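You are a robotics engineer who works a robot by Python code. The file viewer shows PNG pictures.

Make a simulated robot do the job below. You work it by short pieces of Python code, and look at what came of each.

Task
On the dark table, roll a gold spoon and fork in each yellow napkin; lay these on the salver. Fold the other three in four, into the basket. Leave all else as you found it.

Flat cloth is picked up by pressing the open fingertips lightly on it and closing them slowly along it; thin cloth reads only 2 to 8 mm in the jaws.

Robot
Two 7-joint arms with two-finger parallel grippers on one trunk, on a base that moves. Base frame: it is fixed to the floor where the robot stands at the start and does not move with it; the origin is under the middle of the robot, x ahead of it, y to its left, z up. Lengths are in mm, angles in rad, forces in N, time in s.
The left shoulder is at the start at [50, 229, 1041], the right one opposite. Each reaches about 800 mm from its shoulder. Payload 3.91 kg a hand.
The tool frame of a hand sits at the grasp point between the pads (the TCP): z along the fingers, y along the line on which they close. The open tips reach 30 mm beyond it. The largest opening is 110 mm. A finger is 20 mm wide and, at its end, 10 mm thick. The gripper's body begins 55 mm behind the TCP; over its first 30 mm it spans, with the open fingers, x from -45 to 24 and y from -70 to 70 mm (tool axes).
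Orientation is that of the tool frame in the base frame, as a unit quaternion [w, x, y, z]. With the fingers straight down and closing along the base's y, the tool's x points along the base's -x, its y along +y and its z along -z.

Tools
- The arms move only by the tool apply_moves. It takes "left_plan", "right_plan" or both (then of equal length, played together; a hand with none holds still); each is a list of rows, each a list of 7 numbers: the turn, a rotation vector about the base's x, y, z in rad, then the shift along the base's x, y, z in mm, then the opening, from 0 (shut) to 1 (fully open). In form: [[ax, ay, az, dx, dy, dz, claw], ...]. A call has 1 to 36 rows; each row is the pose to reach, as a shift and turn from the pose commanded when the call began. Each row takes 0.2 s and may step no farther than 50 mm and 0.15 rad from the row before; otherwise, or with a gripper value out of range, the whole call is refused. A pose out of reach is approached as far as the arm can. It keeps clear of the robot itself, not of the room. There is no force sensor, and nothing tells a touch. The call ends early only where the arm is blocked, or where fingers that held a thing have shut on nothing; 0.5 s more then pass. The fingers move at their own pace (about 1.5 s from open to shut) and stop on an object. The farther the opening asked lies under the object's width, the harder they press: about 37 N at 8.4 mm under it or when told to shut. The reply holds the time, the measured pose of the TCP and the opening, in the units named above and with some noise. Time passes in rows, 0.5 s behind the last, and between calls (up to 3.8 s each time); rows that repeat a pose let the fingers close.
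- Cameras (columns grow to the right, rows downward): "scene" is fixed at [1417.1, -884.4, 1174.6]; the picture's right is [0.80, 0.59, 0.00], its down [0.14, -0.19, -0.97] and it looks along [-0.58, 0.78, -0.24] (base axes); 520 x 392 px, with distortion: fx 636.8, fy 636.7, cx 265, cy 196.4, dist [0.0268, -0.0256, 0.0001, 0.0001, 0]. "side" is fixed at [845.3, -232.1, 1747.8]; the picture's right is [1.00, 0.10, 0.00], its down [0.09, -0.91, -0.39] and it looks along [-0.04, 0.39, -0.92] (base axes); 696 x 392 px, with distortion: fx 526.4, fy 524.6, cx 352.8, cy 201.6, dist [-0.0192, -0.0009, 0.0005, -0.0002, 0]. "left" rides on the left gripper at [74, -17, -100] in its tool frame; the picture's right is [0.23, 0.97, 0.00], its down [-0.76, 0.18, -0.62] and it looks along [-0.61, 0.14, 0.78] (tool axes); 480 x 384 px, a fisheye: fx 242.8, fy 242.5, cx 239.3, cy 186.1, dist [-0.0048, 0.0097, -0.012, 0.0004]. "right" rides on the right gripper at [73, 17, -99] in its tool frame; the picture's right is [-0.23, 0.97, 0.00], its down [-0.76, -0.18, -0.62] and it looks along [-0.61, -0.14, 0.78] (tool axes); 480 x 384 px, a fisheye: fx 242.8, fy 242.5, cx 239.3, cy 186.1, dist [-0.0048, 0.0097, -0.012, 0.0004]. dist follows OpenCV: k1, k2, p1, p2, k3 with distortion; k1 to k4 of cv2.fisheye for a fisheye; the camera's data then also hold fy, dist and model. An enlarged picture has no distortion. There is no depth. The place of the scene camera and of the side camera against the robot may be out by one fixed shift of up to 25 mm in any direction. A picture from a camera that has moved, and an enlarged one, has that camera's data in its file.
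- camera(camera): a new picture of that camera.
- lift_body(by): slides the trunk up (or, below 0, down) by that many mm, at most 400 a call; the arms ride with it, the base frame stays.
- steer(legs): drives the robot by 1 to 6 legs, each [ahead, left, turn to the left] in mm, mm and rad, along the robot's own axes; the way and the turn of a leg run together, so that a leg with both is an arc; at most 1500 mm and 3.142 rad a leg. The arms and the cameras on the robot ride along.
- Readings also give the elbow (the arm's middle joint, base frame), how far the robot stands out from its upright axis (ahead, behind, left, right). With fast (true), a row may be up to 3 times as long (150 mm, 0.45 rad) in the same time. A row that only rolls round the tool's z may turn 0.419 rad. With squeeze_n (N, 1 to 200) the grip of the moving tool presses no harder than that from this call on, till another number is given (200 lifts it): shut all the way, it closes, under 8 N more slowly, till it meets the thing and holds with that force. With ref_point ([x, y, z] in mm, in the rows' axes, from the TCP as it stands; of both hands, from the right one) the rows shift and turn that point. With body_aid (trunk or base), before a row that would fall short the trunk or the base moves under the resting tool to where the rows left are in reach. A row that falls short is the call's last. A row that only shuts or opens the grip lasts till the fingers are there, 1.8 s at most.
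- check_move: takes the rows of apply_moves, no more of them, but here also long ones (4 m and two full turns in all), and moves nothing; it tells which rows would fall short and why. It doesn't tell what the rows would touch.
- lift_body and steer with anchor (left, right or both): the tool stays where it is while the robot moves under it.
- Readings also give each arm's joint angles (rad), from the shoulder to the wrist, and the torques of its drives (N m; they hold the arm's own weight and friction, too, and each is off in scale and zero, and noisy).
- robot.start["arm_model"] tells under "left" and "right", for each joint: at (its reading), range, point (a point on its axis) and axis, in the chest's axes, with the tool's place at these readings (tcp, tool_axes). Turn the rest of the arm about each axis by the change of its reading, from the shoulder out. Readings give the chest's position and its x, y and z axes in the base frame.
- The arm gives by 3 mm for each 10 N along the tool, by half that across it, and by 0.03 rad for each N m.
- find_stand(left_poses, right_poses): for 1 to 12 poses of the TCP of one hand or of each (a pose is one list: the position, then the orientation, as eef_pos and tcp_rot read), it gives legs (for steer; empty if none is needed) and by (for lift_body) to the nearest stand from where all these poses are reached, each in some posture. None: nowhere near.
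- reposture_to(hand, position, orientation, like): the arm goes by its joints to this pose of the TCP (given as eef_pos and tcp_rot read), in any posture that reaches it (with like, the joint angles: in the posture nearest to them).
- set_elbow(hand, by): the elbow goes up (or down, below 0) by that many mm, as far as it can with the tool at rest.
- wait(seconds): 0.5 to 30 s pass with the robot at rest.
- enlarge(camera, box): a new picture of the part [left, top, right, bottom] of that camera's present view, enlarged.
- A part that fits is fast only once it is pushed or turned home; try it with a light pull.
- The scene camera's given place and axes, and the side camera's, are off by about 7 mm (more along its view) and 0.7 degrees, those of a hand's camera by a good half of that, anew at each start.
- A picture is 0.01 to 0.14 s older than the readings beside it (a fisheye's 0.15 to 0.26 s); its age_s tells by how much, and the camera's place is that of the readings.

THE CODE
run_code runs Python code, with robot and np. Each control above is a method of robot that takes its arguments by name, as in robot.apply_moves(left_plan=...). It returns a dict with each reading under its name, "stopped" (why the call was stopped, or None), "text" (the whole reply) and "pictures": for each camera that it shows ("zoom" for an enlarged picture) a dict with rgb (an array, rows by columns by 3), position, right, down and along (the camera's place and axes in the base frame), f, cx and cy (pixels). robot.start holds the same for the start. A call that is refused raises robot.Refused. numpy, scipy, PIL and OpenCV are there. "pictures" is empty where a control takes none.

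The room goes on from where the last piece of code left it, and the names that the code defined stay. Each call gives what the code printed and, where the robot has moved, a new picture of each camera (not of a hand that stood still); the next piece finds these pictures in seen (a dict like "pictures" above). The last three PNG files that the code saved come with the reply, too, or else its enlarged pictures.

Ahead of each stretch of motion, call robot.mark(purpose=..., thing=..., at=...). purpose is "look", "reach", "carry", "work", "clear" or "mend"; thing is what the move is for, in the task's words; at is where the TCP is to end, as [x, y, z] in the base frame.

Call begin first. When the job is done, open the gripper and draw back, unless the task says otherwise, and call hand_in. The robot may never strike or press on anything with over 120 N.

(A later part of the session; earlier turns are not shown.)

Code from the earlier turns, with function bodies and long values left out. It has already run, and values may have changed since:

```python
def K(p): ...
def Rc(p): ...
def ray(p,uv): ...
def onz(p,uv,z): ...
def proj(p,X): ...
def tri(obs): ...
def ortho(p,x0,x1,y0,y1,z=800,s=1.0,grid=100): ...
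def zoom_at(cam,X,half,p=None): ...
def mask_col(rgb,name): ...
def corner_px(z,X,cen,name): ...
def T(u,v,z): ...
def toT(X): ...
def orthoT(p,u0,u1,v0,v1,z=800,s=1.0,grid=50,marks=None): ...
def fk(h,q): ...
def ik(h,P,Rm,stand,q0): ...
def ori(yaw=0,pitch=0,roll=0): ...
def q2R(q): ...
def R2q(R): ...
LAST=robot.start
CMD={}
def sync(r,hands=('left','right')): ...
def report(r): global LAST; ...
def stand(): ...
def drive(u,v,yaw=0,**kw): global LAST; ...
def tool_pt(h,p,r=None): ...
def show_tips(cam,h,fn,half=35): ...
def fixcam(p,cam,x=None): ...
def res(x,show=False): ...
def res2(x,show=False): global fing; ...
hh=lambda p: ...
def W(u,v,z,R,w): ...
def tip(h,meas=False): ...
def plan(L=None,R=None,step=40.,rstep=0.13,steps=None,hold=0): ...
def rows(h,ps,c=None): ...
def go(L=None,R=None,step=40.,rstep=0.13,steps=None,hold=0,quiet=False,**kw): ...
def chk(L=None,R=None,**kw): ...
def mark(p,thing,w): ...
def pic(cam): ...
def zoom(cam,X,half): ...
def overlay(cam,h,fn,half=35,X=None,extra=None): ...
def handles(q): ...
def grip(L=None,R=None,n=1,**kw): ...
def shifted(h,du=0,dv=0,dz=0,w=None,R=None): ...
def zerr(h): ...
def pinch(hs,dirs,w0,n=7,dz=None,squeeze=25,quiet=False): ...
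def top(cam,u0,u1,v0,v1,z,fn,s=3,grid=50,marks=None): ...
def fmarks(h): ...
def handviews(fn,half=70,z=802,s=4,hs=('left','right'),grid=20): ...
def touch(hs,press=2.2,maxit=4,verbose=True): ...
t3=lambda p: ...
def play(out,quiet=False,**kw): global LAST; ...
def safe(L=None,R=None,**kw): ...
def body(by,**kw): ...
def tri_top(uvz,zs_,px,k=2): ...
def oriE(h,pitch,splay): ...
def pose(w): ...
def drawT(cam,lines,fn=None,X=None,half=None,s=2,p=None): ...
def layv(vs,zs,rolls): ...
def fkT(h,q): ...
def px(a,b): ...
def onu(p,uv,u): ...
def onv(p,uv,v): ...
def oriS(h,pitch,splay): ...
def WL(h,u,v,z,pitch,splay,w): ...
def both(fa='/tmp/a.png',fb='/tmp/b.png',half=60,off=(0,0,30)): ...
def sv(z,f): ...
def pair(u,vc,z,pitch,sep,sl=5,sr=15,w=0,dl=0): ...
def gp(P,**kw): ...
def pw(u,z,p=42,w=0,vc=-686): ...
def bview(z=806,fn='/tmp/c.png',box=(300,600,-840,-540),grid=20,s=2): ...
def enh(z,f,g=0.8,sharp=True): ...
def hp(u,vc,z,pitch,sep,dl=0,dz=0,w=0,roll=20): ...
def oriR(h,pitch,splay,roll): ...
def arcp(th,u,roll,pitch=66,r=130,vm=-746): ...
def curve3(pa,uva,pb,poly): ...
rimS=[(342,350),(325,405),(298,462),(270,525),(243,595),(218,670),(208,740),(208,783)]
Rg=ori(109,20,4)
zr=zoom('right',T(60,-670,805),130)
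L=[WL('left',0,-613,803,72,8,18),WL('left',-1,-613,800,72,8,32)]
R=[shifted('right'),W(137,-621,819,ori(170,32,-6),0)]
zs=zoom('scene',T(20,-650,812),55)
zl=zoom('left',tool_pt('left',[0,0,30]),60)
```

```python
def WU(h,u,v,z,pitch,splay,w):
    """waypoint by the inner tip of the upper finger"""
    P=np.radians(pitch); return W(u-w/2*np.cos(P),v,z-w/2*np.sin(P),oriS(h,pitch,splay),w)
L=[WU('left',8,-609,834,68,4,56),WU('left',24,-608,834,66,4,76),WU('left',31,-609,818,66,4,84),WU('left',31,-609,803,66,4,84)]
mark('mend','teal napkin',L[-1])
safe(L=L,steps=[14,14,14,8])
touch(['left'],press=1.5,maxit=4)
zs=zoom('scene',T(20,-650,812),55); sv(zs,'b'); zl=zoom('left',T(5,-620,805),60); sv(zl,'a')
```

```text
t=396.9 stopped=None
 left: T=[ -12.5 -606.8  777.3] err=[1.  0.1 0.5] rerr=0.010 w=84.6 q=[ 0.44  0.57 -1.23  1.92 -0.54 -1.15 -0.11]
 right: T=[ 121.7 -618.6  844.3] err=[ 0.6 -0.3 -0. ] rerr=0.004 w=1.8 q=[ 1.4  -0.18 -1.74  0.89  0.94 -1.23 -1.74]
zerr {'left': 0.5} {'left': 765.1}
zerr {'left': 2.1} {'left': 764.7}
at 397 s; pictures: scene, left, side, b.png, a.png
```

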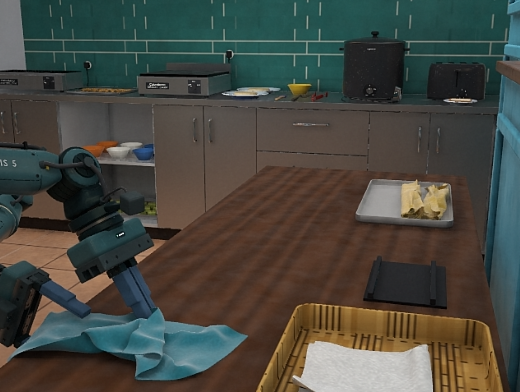

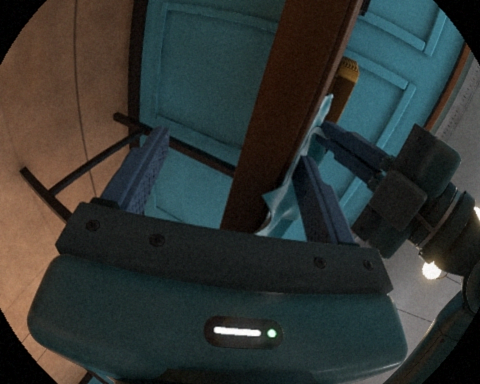

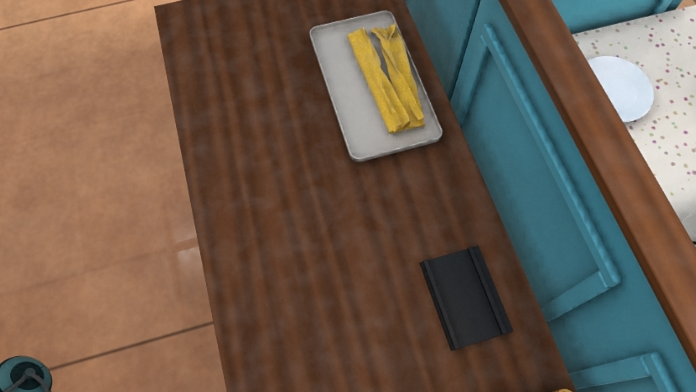

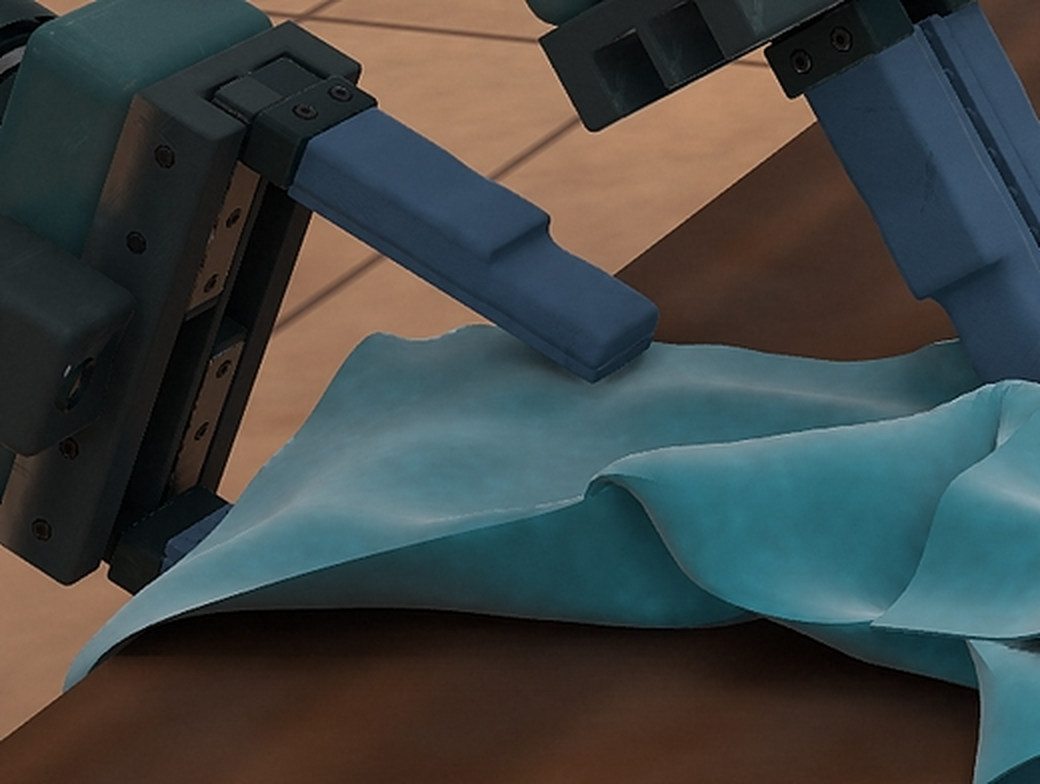

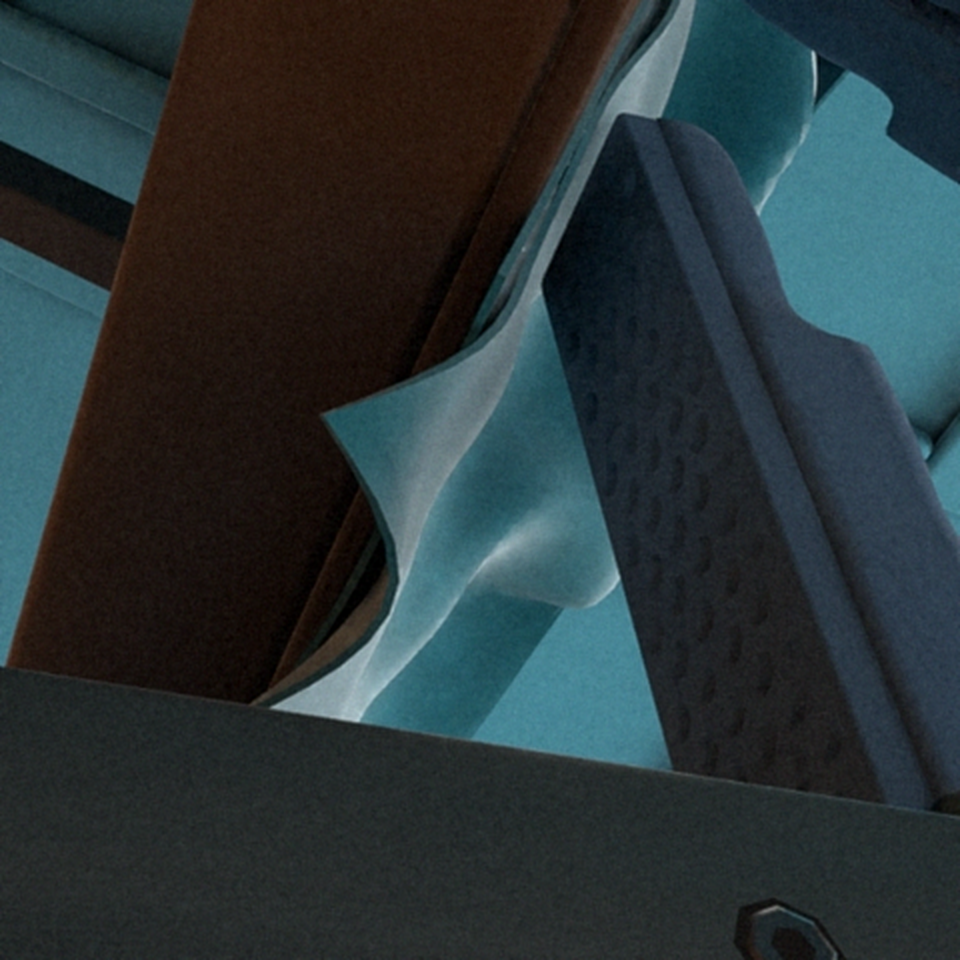

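```python
P0=tip('right'); RP=CMD['right'][1]
L=[shifted('left',du=-18)]; R=[W(P0[0]-18,P0[1]-1,P0[2]+6,RP,0)]
safe(L=L,R=R,step=7,quiet=True)
L=[shifted('left',dz=14),shifted('left',dz=26,du=-6,w=66)]; R=[shifted('right',dz=3),W(P0[0]+2,P0[1]-8,P0[2]+8,RP,0)]
safe(L=L,R=R,steps=[12,7])
zs=zoom('scene',T(20,-650,812),55); sv(zs,'b'); zl=zoom('left',T(0,-620,800),60); sv(zl,'a')
```

```text
t=399.9 stopped=None
 left: T=[ -36.4 -607.2  800.3] err=[ 1.  -0.3 -0.5] rerr=0.005 w=65.9 q=[ 0.42  0.59 -1.23  2.05 -0.52 -1.24 -0.18]
 right: T=[ 123.3 -626.2  851.6] err=[ 0.2  0.1 -0.7] rerr=0.003 w=1.8 q=[ 1.41 -0.15 -1.72  0.93  0.94 -1.24 -1.75]
at 400 s; pictures: scene, right, left, side, b.png, a.png
```

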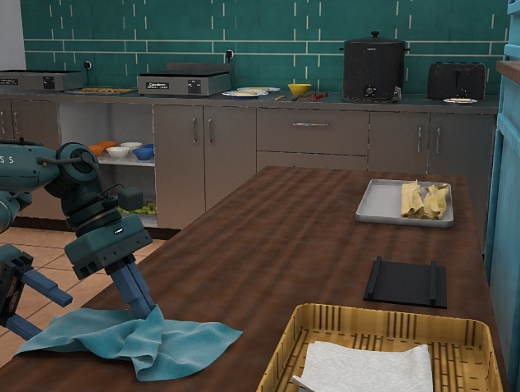

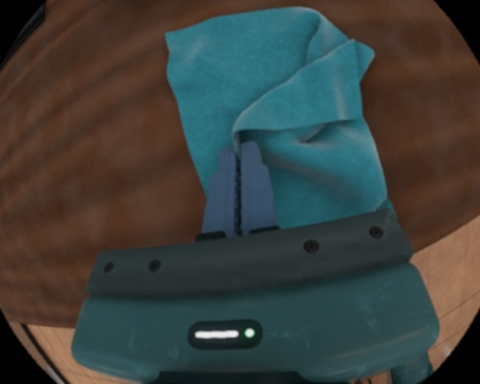

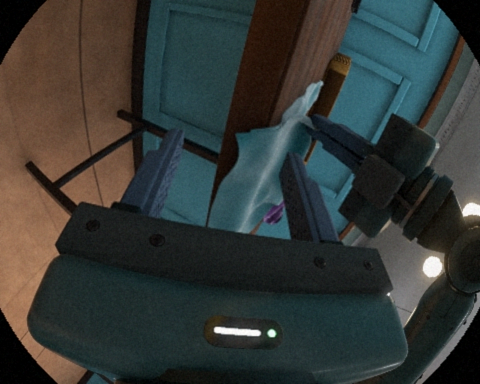

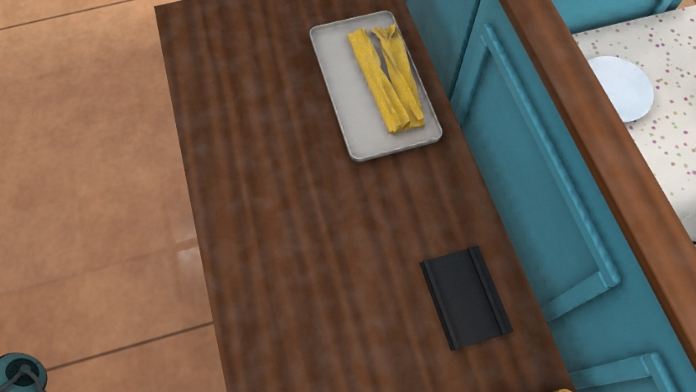

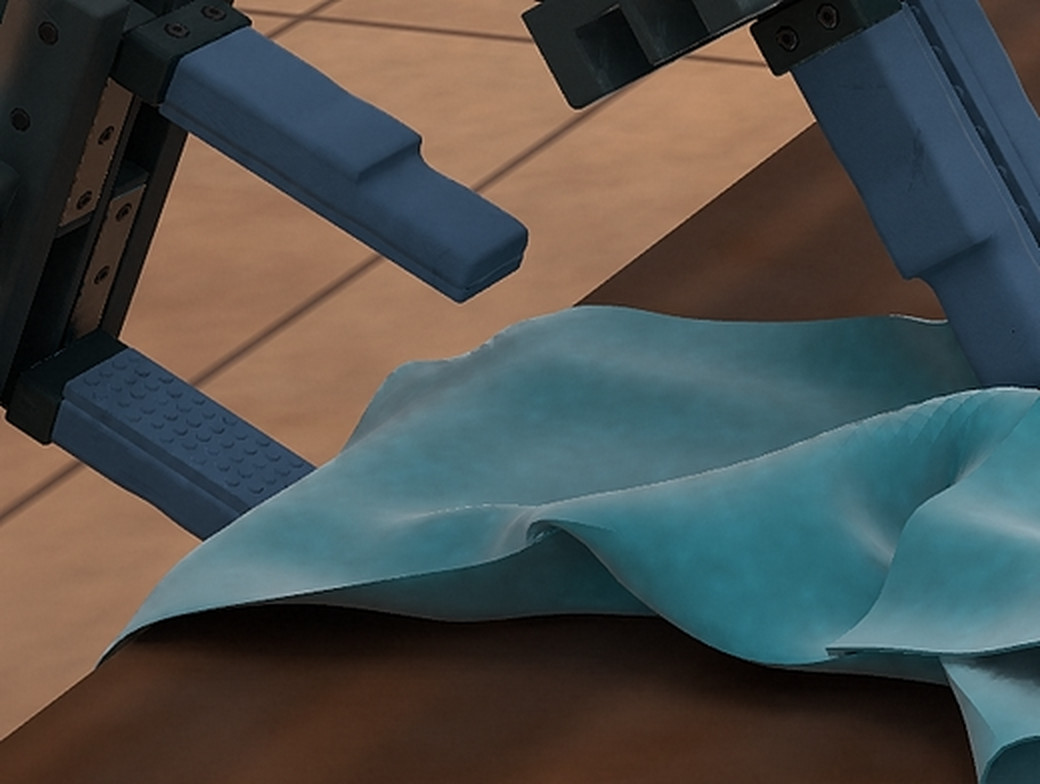

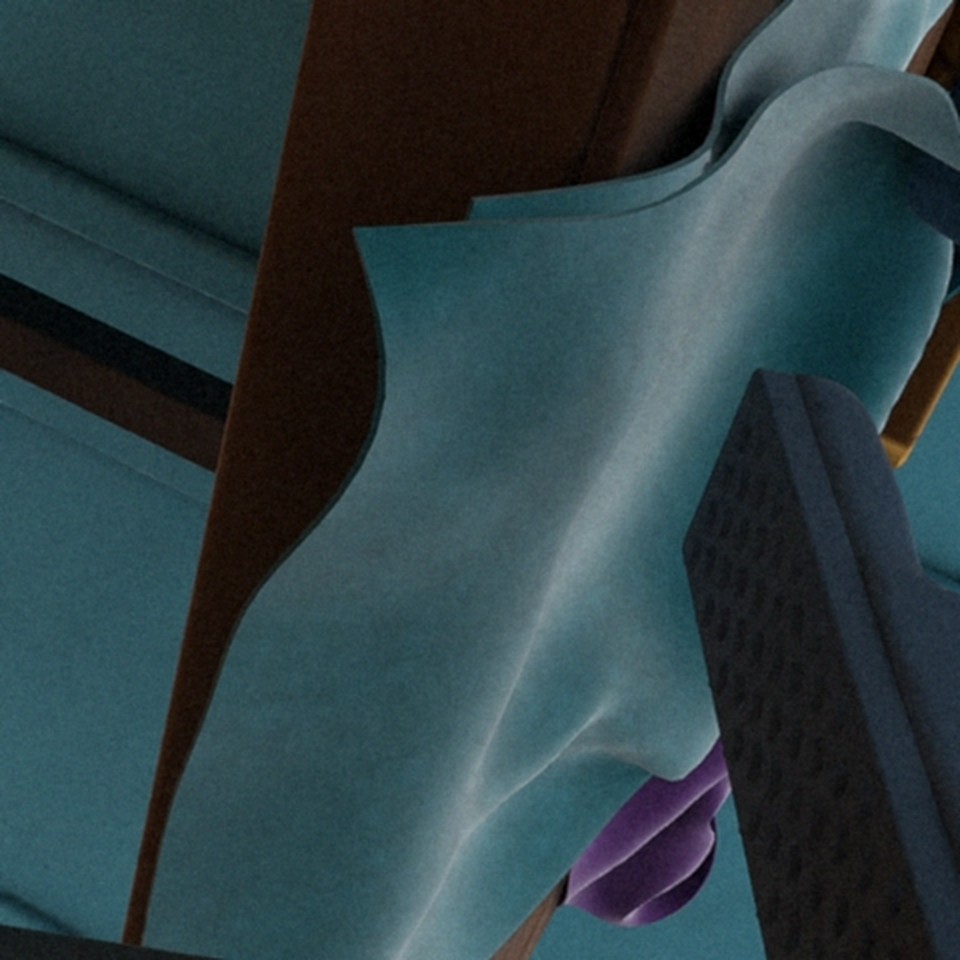

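```python
print(tip('left'),tip('right'),CMD['left'][2],CMD['right'][2])
zl=zoom('left',T(10,-620,800),110); sv(zl,'a')
zr=zoom('right',T(60,-640,800),170); sv(zr,'b')
top('side',-50,600,-1100,-500,803,'/tmp/c.png',s=1.5)
```

```text
[ -10.08 -609.    788.63] [ 139. -629.  827.] 66.0 0.0
at 400 s; pictures: a.png, b.png, c.png
```

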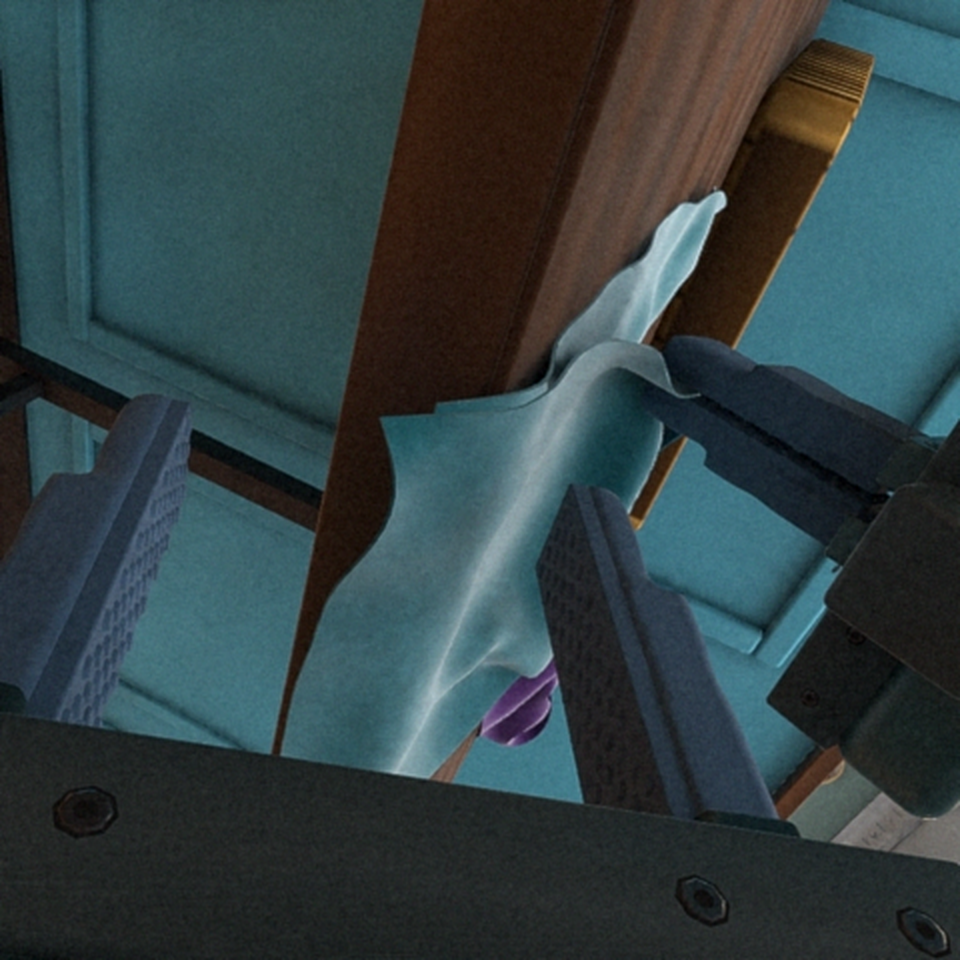

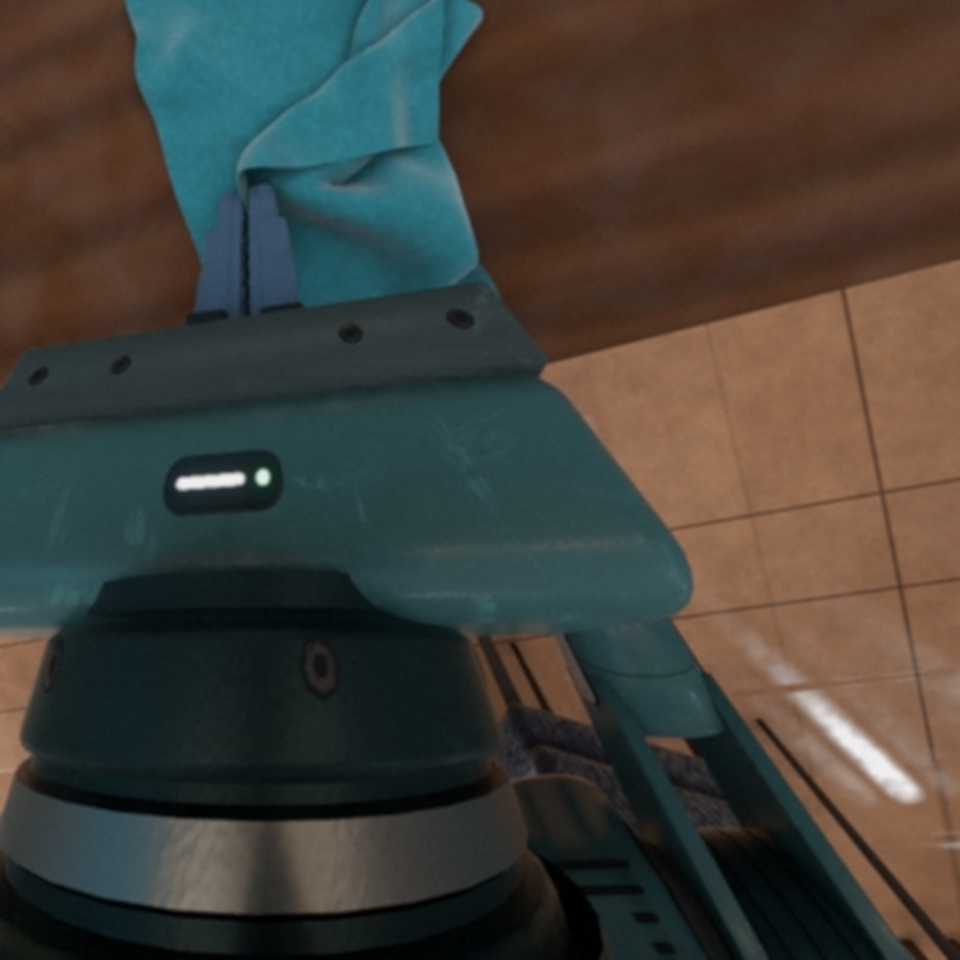

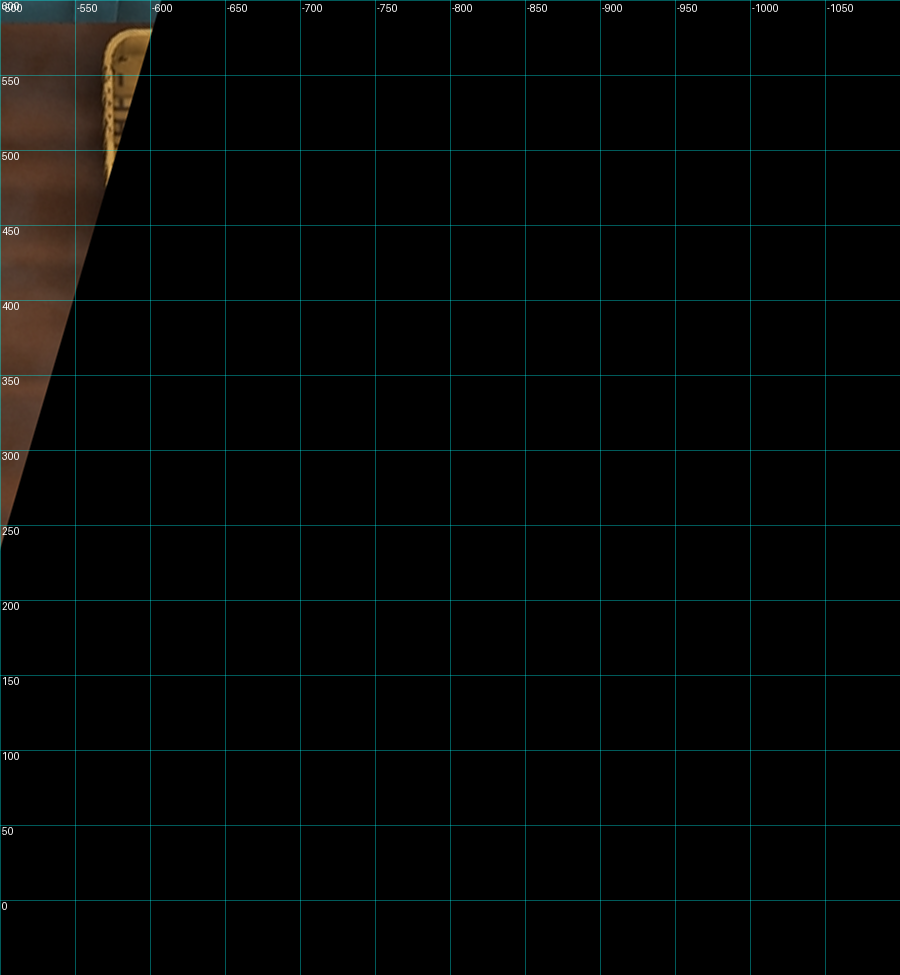

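```python
w=shifted('right',du=9,dv=-2,dz=0)
mark('work','teal napkin',w)
go(R=[w],step=10)
zl=zoom('left',T(10,-620,800),110); sv(zl,'a')
zs=zoom('scene',T(40,-640,800),50); sv(zs,'b')
```

```text
t=400.5 stopped=None
 left: T=[ -36.3 -607.3  800.1] err=[ 1.1 -0.4 -0.7] rerr=0.005 w=65.9 q=[ 0.42  0.59 -1.23  2.05 -0.52 -1.24 -0.18]
 right: T=[ 132.6 -628.5  852.3] err=[ 0.5 -0.2 -0. ] rerr=0.005 w=1.8 q=[ 1.4  -0.17 -1.71  0.87  0.95 -1.22 -1.78]
at 401 s; pictures: scene, right, side, a.png, b.png
```

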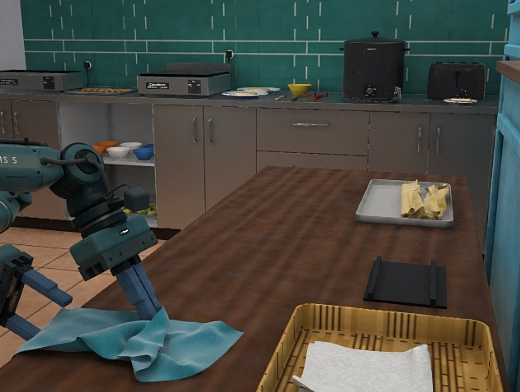

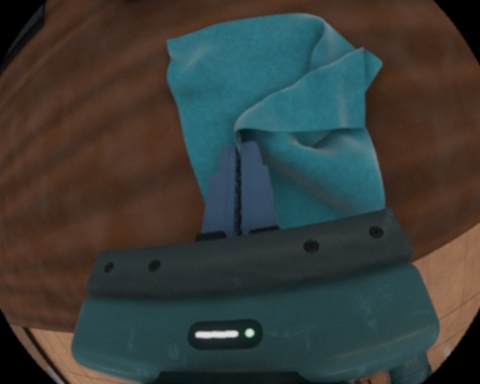

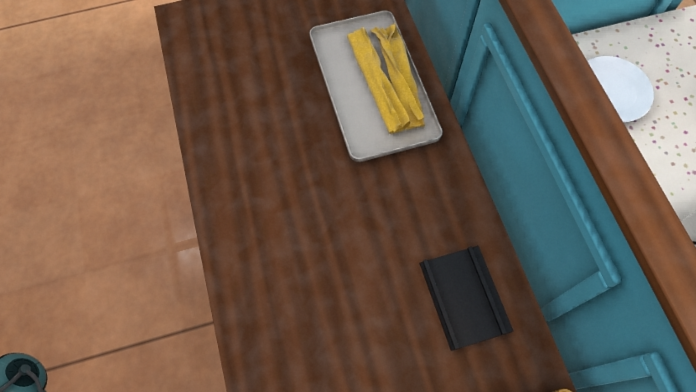

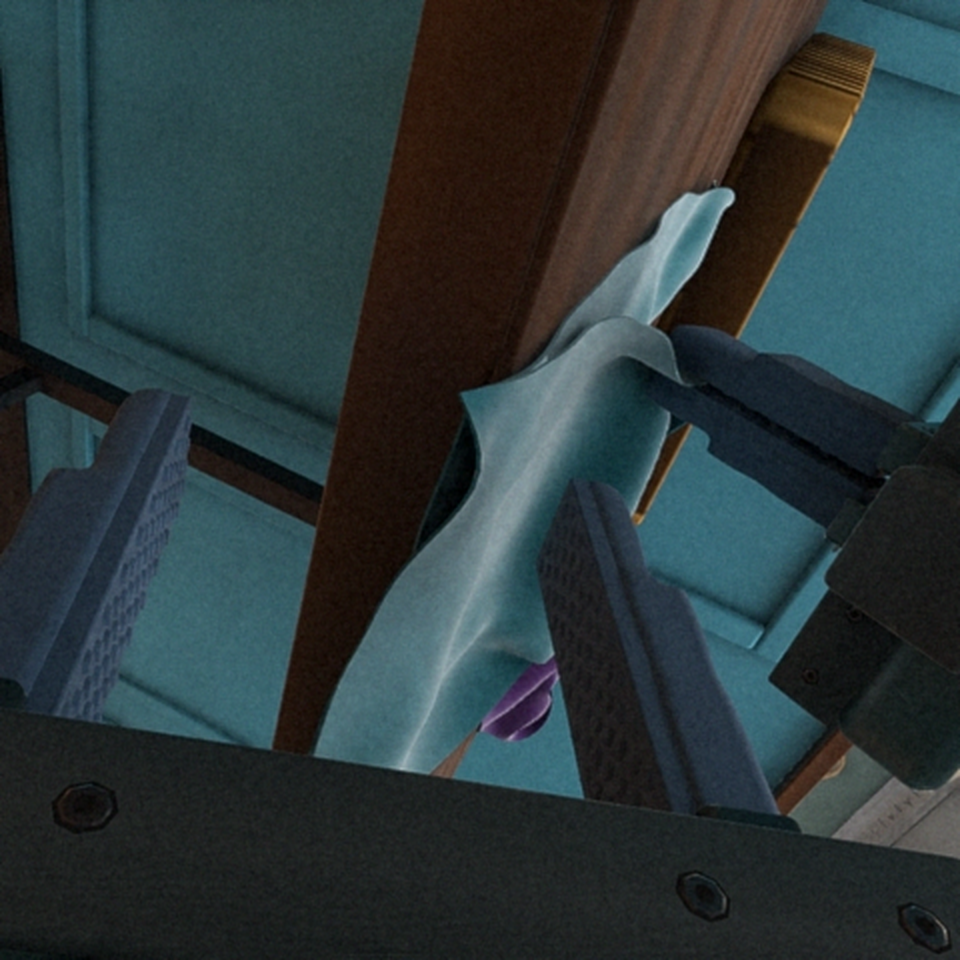

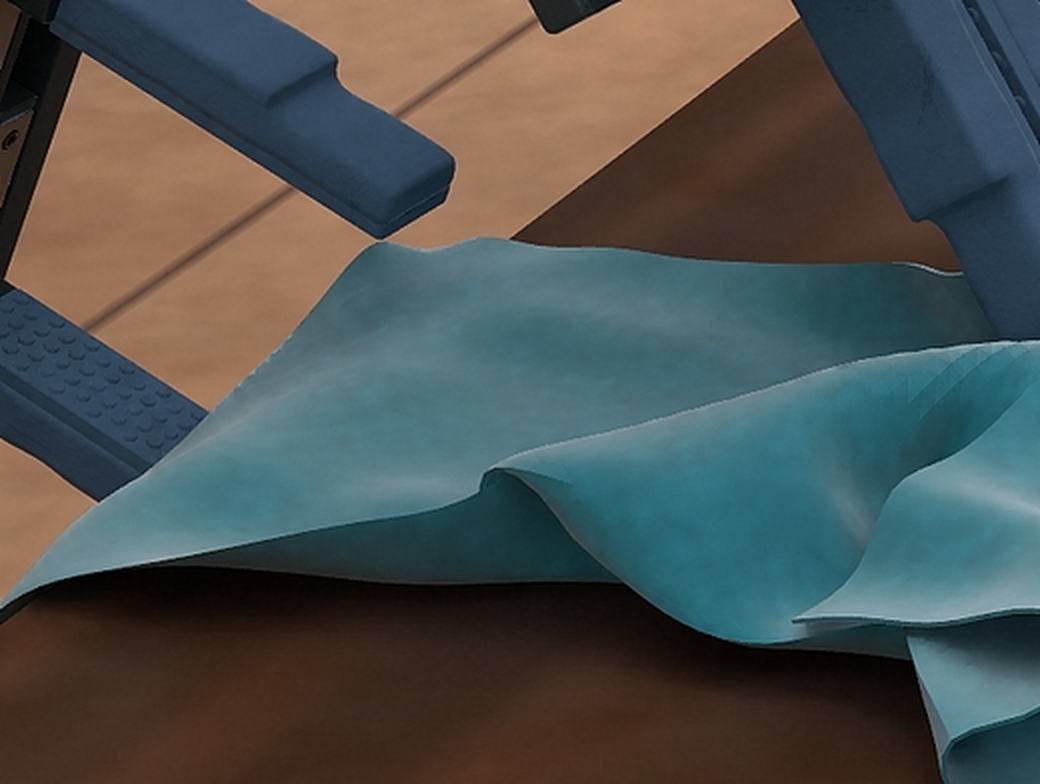

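```python
p=pic('left')
zl=zoom('left',T(-3,-612,795),40); enh(zl,'a',0.7)
print(toT(np.array(zl['position'])))
im=drawT('left',[[(3,-560,800),(3,-760,800)],[(3,-560,772),(3,-760,772)],[(3,-604,800),(3,-604,772)],[(3,-604,800),(-17,-604,800)],[(3,-624,800),(3,-624,772)]],'/tmp/b.png',X=T(-3,-612,795),half=60)
```

```text
[-133.27 -520.45  828.74]
at 401 s; pictures: a.png, b.png
```

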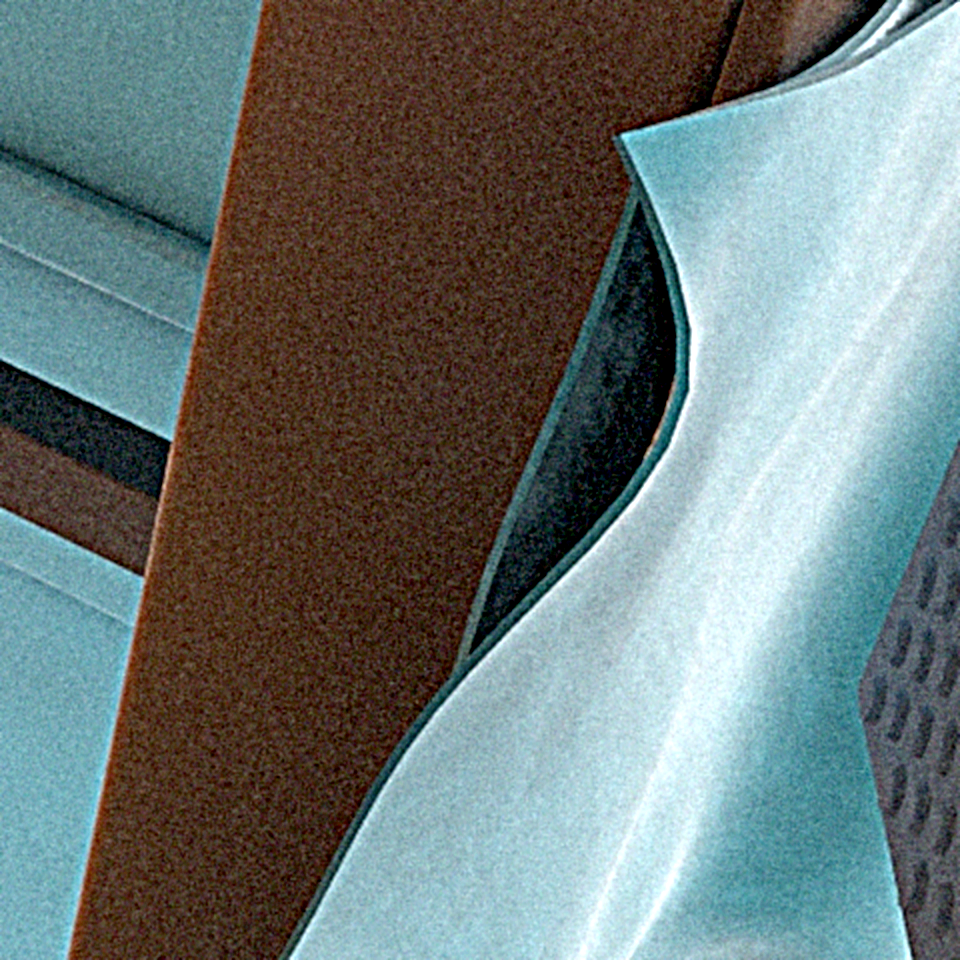

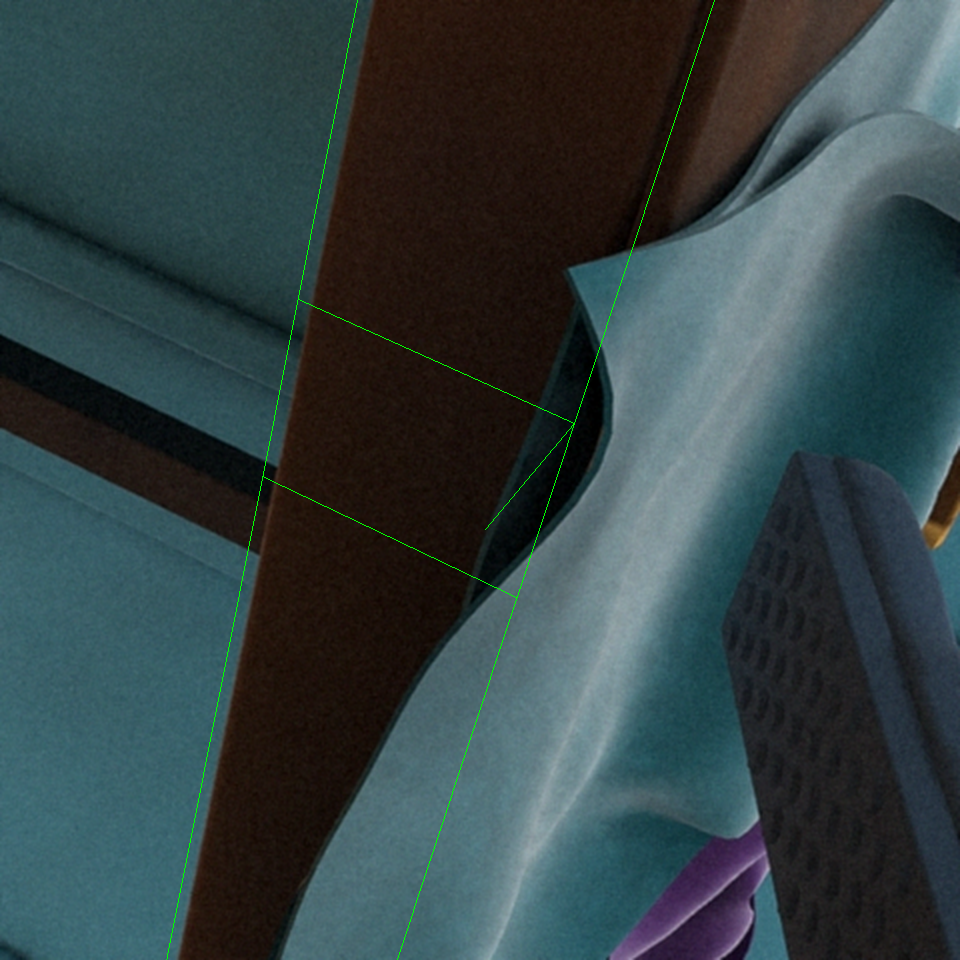

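```python
X,e=tri([(zl,px(618,135)),(zs,px(375,242))]); print(toT(X),e)
for uv in [(618,135),(740,97),(640,185),(690,350),(470,660),(290,955)]:
    print(uv,[onu(zl,px(*uv),u).round(1) for u in (3,-5,-12)])
print(tip('left',True),tip('left'))
im=drawT('scene',[[(3,-540,800),(3,-760,800)],[(3,-604,800),(-17,-604,800)],[(23,-584,800),(-17,-584,800)]],'/tmp/b.png',X=T(0,-612,800),half=35)
im=drawT('right',[[(3,-540,800),(3,-760,800)],[(200,-604,800),(-17,-604,800)],[(200,-740,800),(-17,-740,800)]],'/tmp/c.png')
```

```text
[ -22.73 -580.77  798.72] [3.83 3.83]
(618, 135) [array([   3. , -590.7,  795.2]), array([  -5. , -586.6,  797.2]), array([ -12. , -582.9,  798.9])]
(740, 97) [array([   3. , -585.9,  800.9]), array([  -5. , -582. ,  802.5]), array([ -12. , -578.7,  804. ])]
(640, 185) [array([   3. , -592.9,  797.2]), array([  -5. , -588.6,  799. ]), array([ -12. , -584.9,  800.7])]
(690, 350) [array([   3. , -601. ,  802.8]), array([  -5. , -596.3,  804.3]), array([ -12. , -592.1,  805.7])]
(470, 660) [array([   3. , -627.6,  796. ]), array([  -5. , -621.4,  797.9]), array([ -12. , -615.8,  799.6])]
(290, 955) [array([   3. , -658.3,  789.9]), array([  -5. , -650.3,  792.2]), array([ -12. , -643.2,  794.2])]
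[  -8.99 -609.33  787.87] [ -10.08 -609.    788.63]
at 401 s; pictures: b.png, c.png
```

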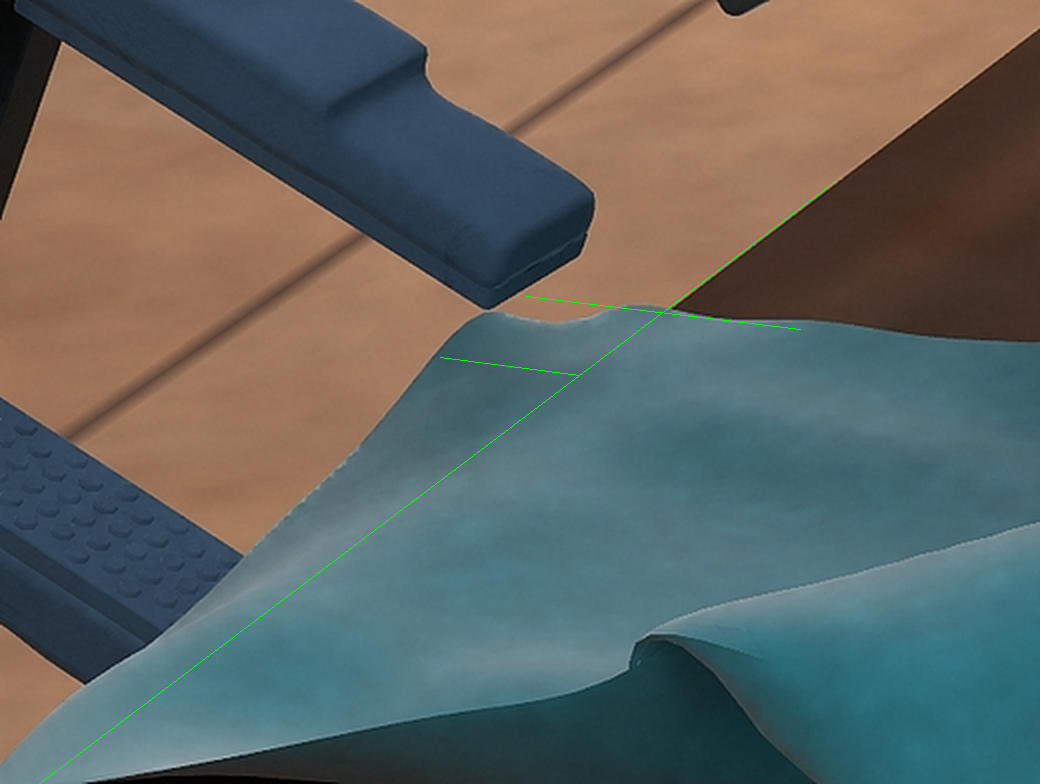

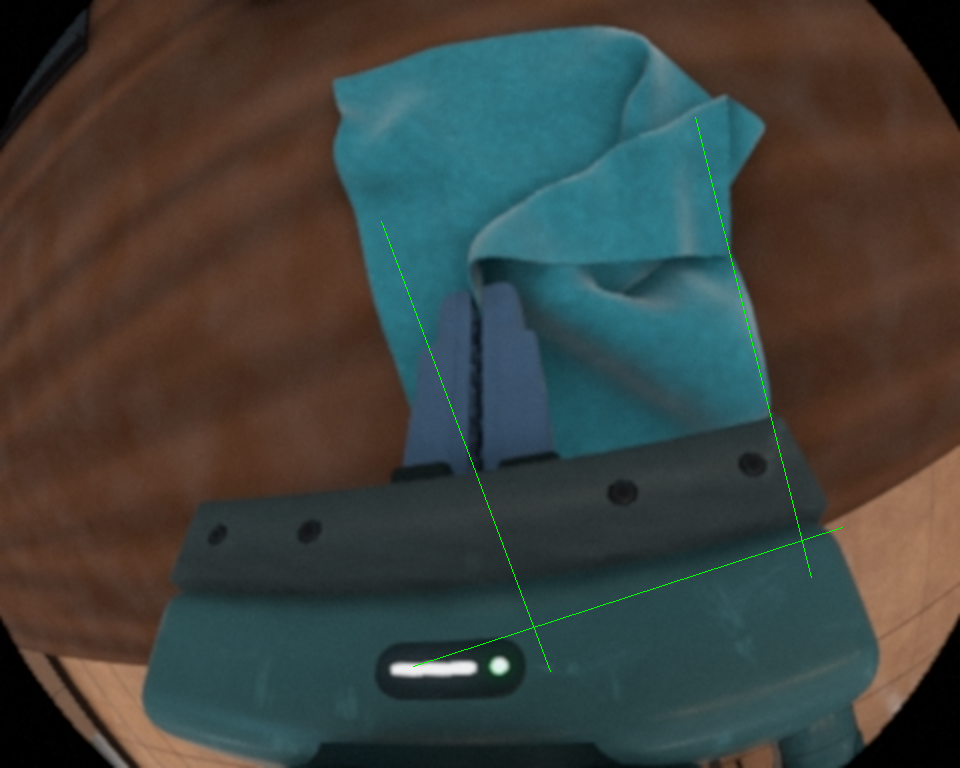

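```python
zs2=zoom('scene',T(0,-612,800),35)
w=LAST['left_gripper_opening'] if 'left_gripper_opening' in LAST else None
print([k for k in LAST.keys()])
for sx in(-10,10):
  for sy in(-33,33):
    X=tool_pt('left',[sx,sy,30]); print(sx,sy,toT(X).round(1),((proj(zs2,X)[0]+.5)*2).round(), ((proj(zoom('left',T(10,-620,800),110),X)[0]+.5)*2).round())
for uv in[(485,312),(560,322),(630,305)]:
    print(uv,[toT(onz(zs2,px(*uv),z)).round(1) for z in (795,800,805)])
```

```text
['stopped', 'text', 'time', 'left_eef_pos', 'left_tcp_rot', 'left_grip_width', 'left_joint angles', 'left_joint torques', 'left_elbow', 'right_eef_pos', 'right_tcp_rot', 'right_grip_width', 'right_joint angles', 'right_joint torques', 'right_elbow', "right joints allow a turn about the tool's z of", 'trunk travel left (down, up)', 'robot x, y, heading', 'stands out', 'chest position', 'chest axes', 'pictures']
-10 -33 [ -23.1 -619.2  758. ] [358. 704.] [187. 506.]
-10 33 [   3.8 -619.5  818.2] [509. 291.] [530. 573.]
10 -33 [ -21.8 -599.2  757.5] [454. 640.] [197. 408.]
10 33 [   5.1 -599.5  817.8] [604. 234.] [566. 485.]
(485, 312) [array([ -25.8, -580.2,  795. ]), array([ -19.3, -590. ,  800. ]), array([ -12.7, -599.8,  805. ])]
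(560, 322) [array([ -14.5, -580.4,  795. ]), array([  -8.1, -590.2,  800. ]), array([  -1.7, -600.1,  805. ])]
(630, 305) [array([  -8.5, -573.2,  795. ]), array([  -2.2, -583.1,  800. ]), array([   4.1, -593. ,  805. ])]
at 401 s; pictures: 1029_zoom.png, 1031_zoom.png, 1033_zoom.png
```

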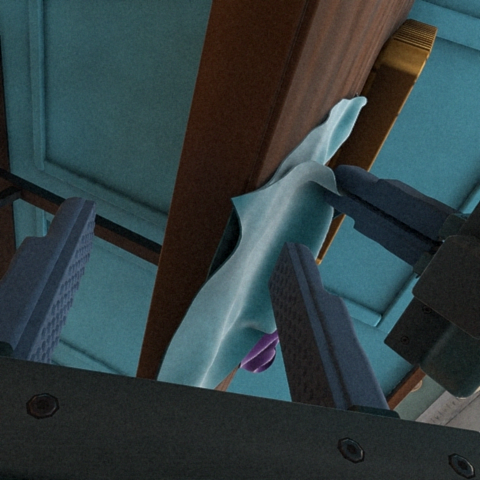

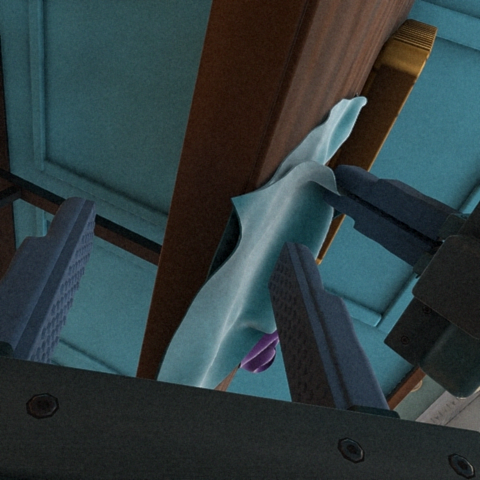

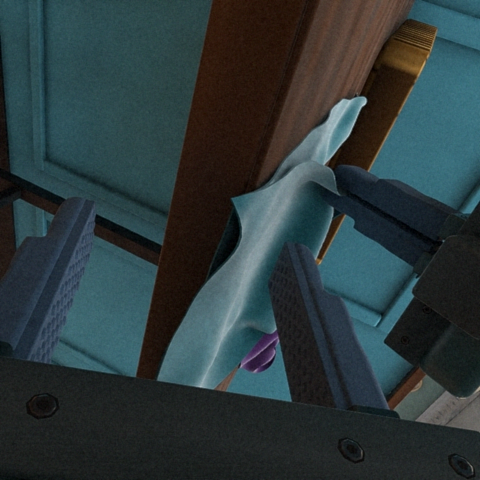

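```python
im=drawT('scene',[[(3,-540,800),(3,-760,800)]]+[[(23,v,800),(-17,v,800)] for v in (-584,-680,-700,-720,-740)],'/tmp/b.png',X=T(20,-680,800),half=70)
top('right',-50,350,-820,-520,803,'/tmp/c.png',s=2.5,grid=20)
```

```text
at 401 s; pictures: b.png, c.png
```

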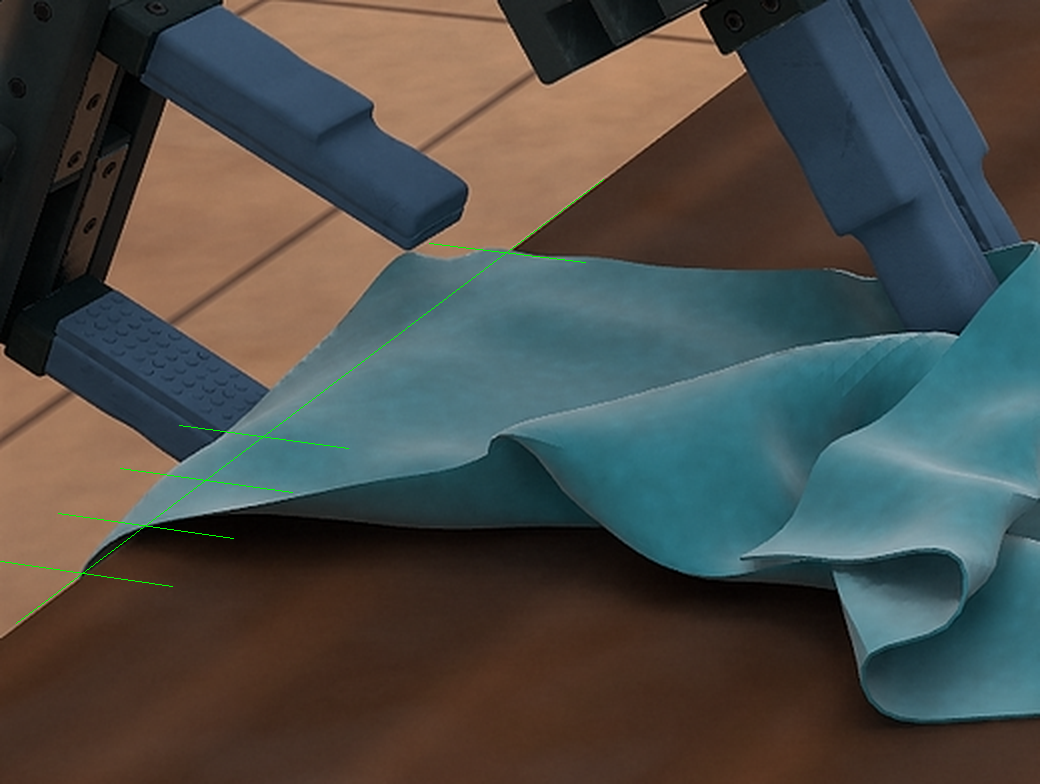

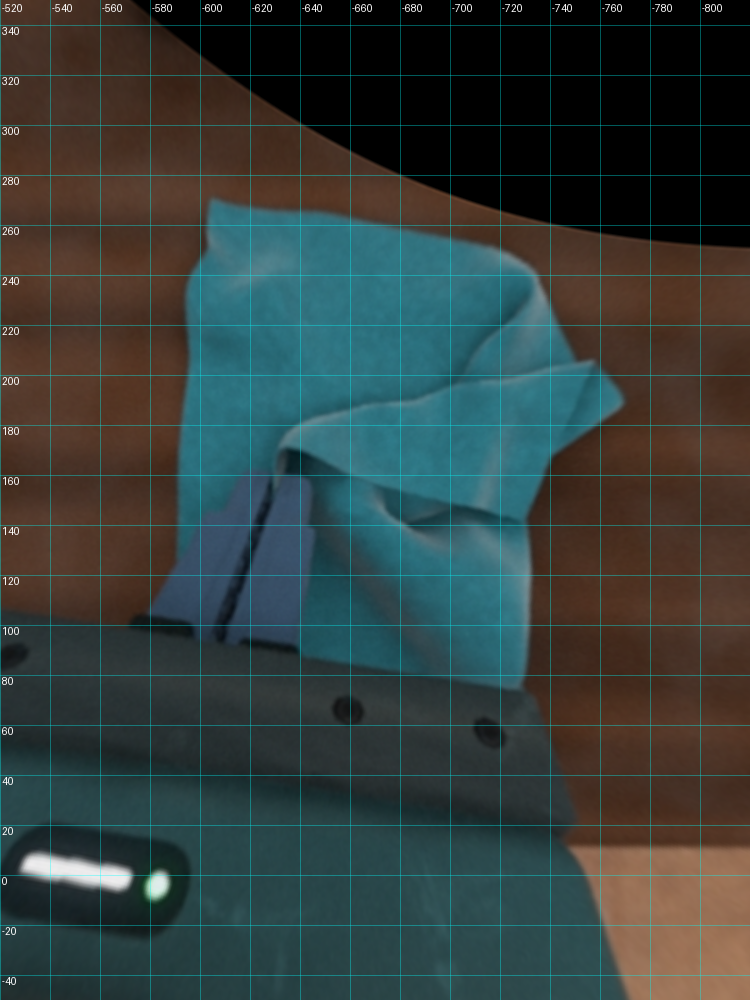

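```python
v=-593
Lp=[WL('left',-8,v,778,68,6,50),WL('left',-2,v,790,69,6,32),WL('left',-1,v,799,70,6,14),WL('left',-1,v,803,70,6,0)]
mark('reach','teal napkin',Lp[-1])
safe(L=Lp,steps=[15,10,10,8],hold=2,squeeze_n=30)
zl=zoom('left',tool_pt('left',[0,0,25]),50); enh(zl,'a',0.7)
zs=zoom('scene',T(0,-600,800),35); sv(zs,'b')
```

```text
t=403.0 stopped=None
 left: T=[ -27.9 -590.3  814.3] err=[ 1.2 -0.4  1.1] rerr=0.011 w=1.9 q=[ 0.42  0.67 -1.23  2.07 -0.58 -1.15 -0.11]
 right: T=[ 132.3 -629.1  851.3] err=[ 0.2 -0.7 -1. ] rerr=0.004 w=1.8 q=[ 1.4  -0.16 -1.71  0.88  0.95 -1.22 -1.78]
at 403 s; pictures: scene, left, side, a.png, b.png
```

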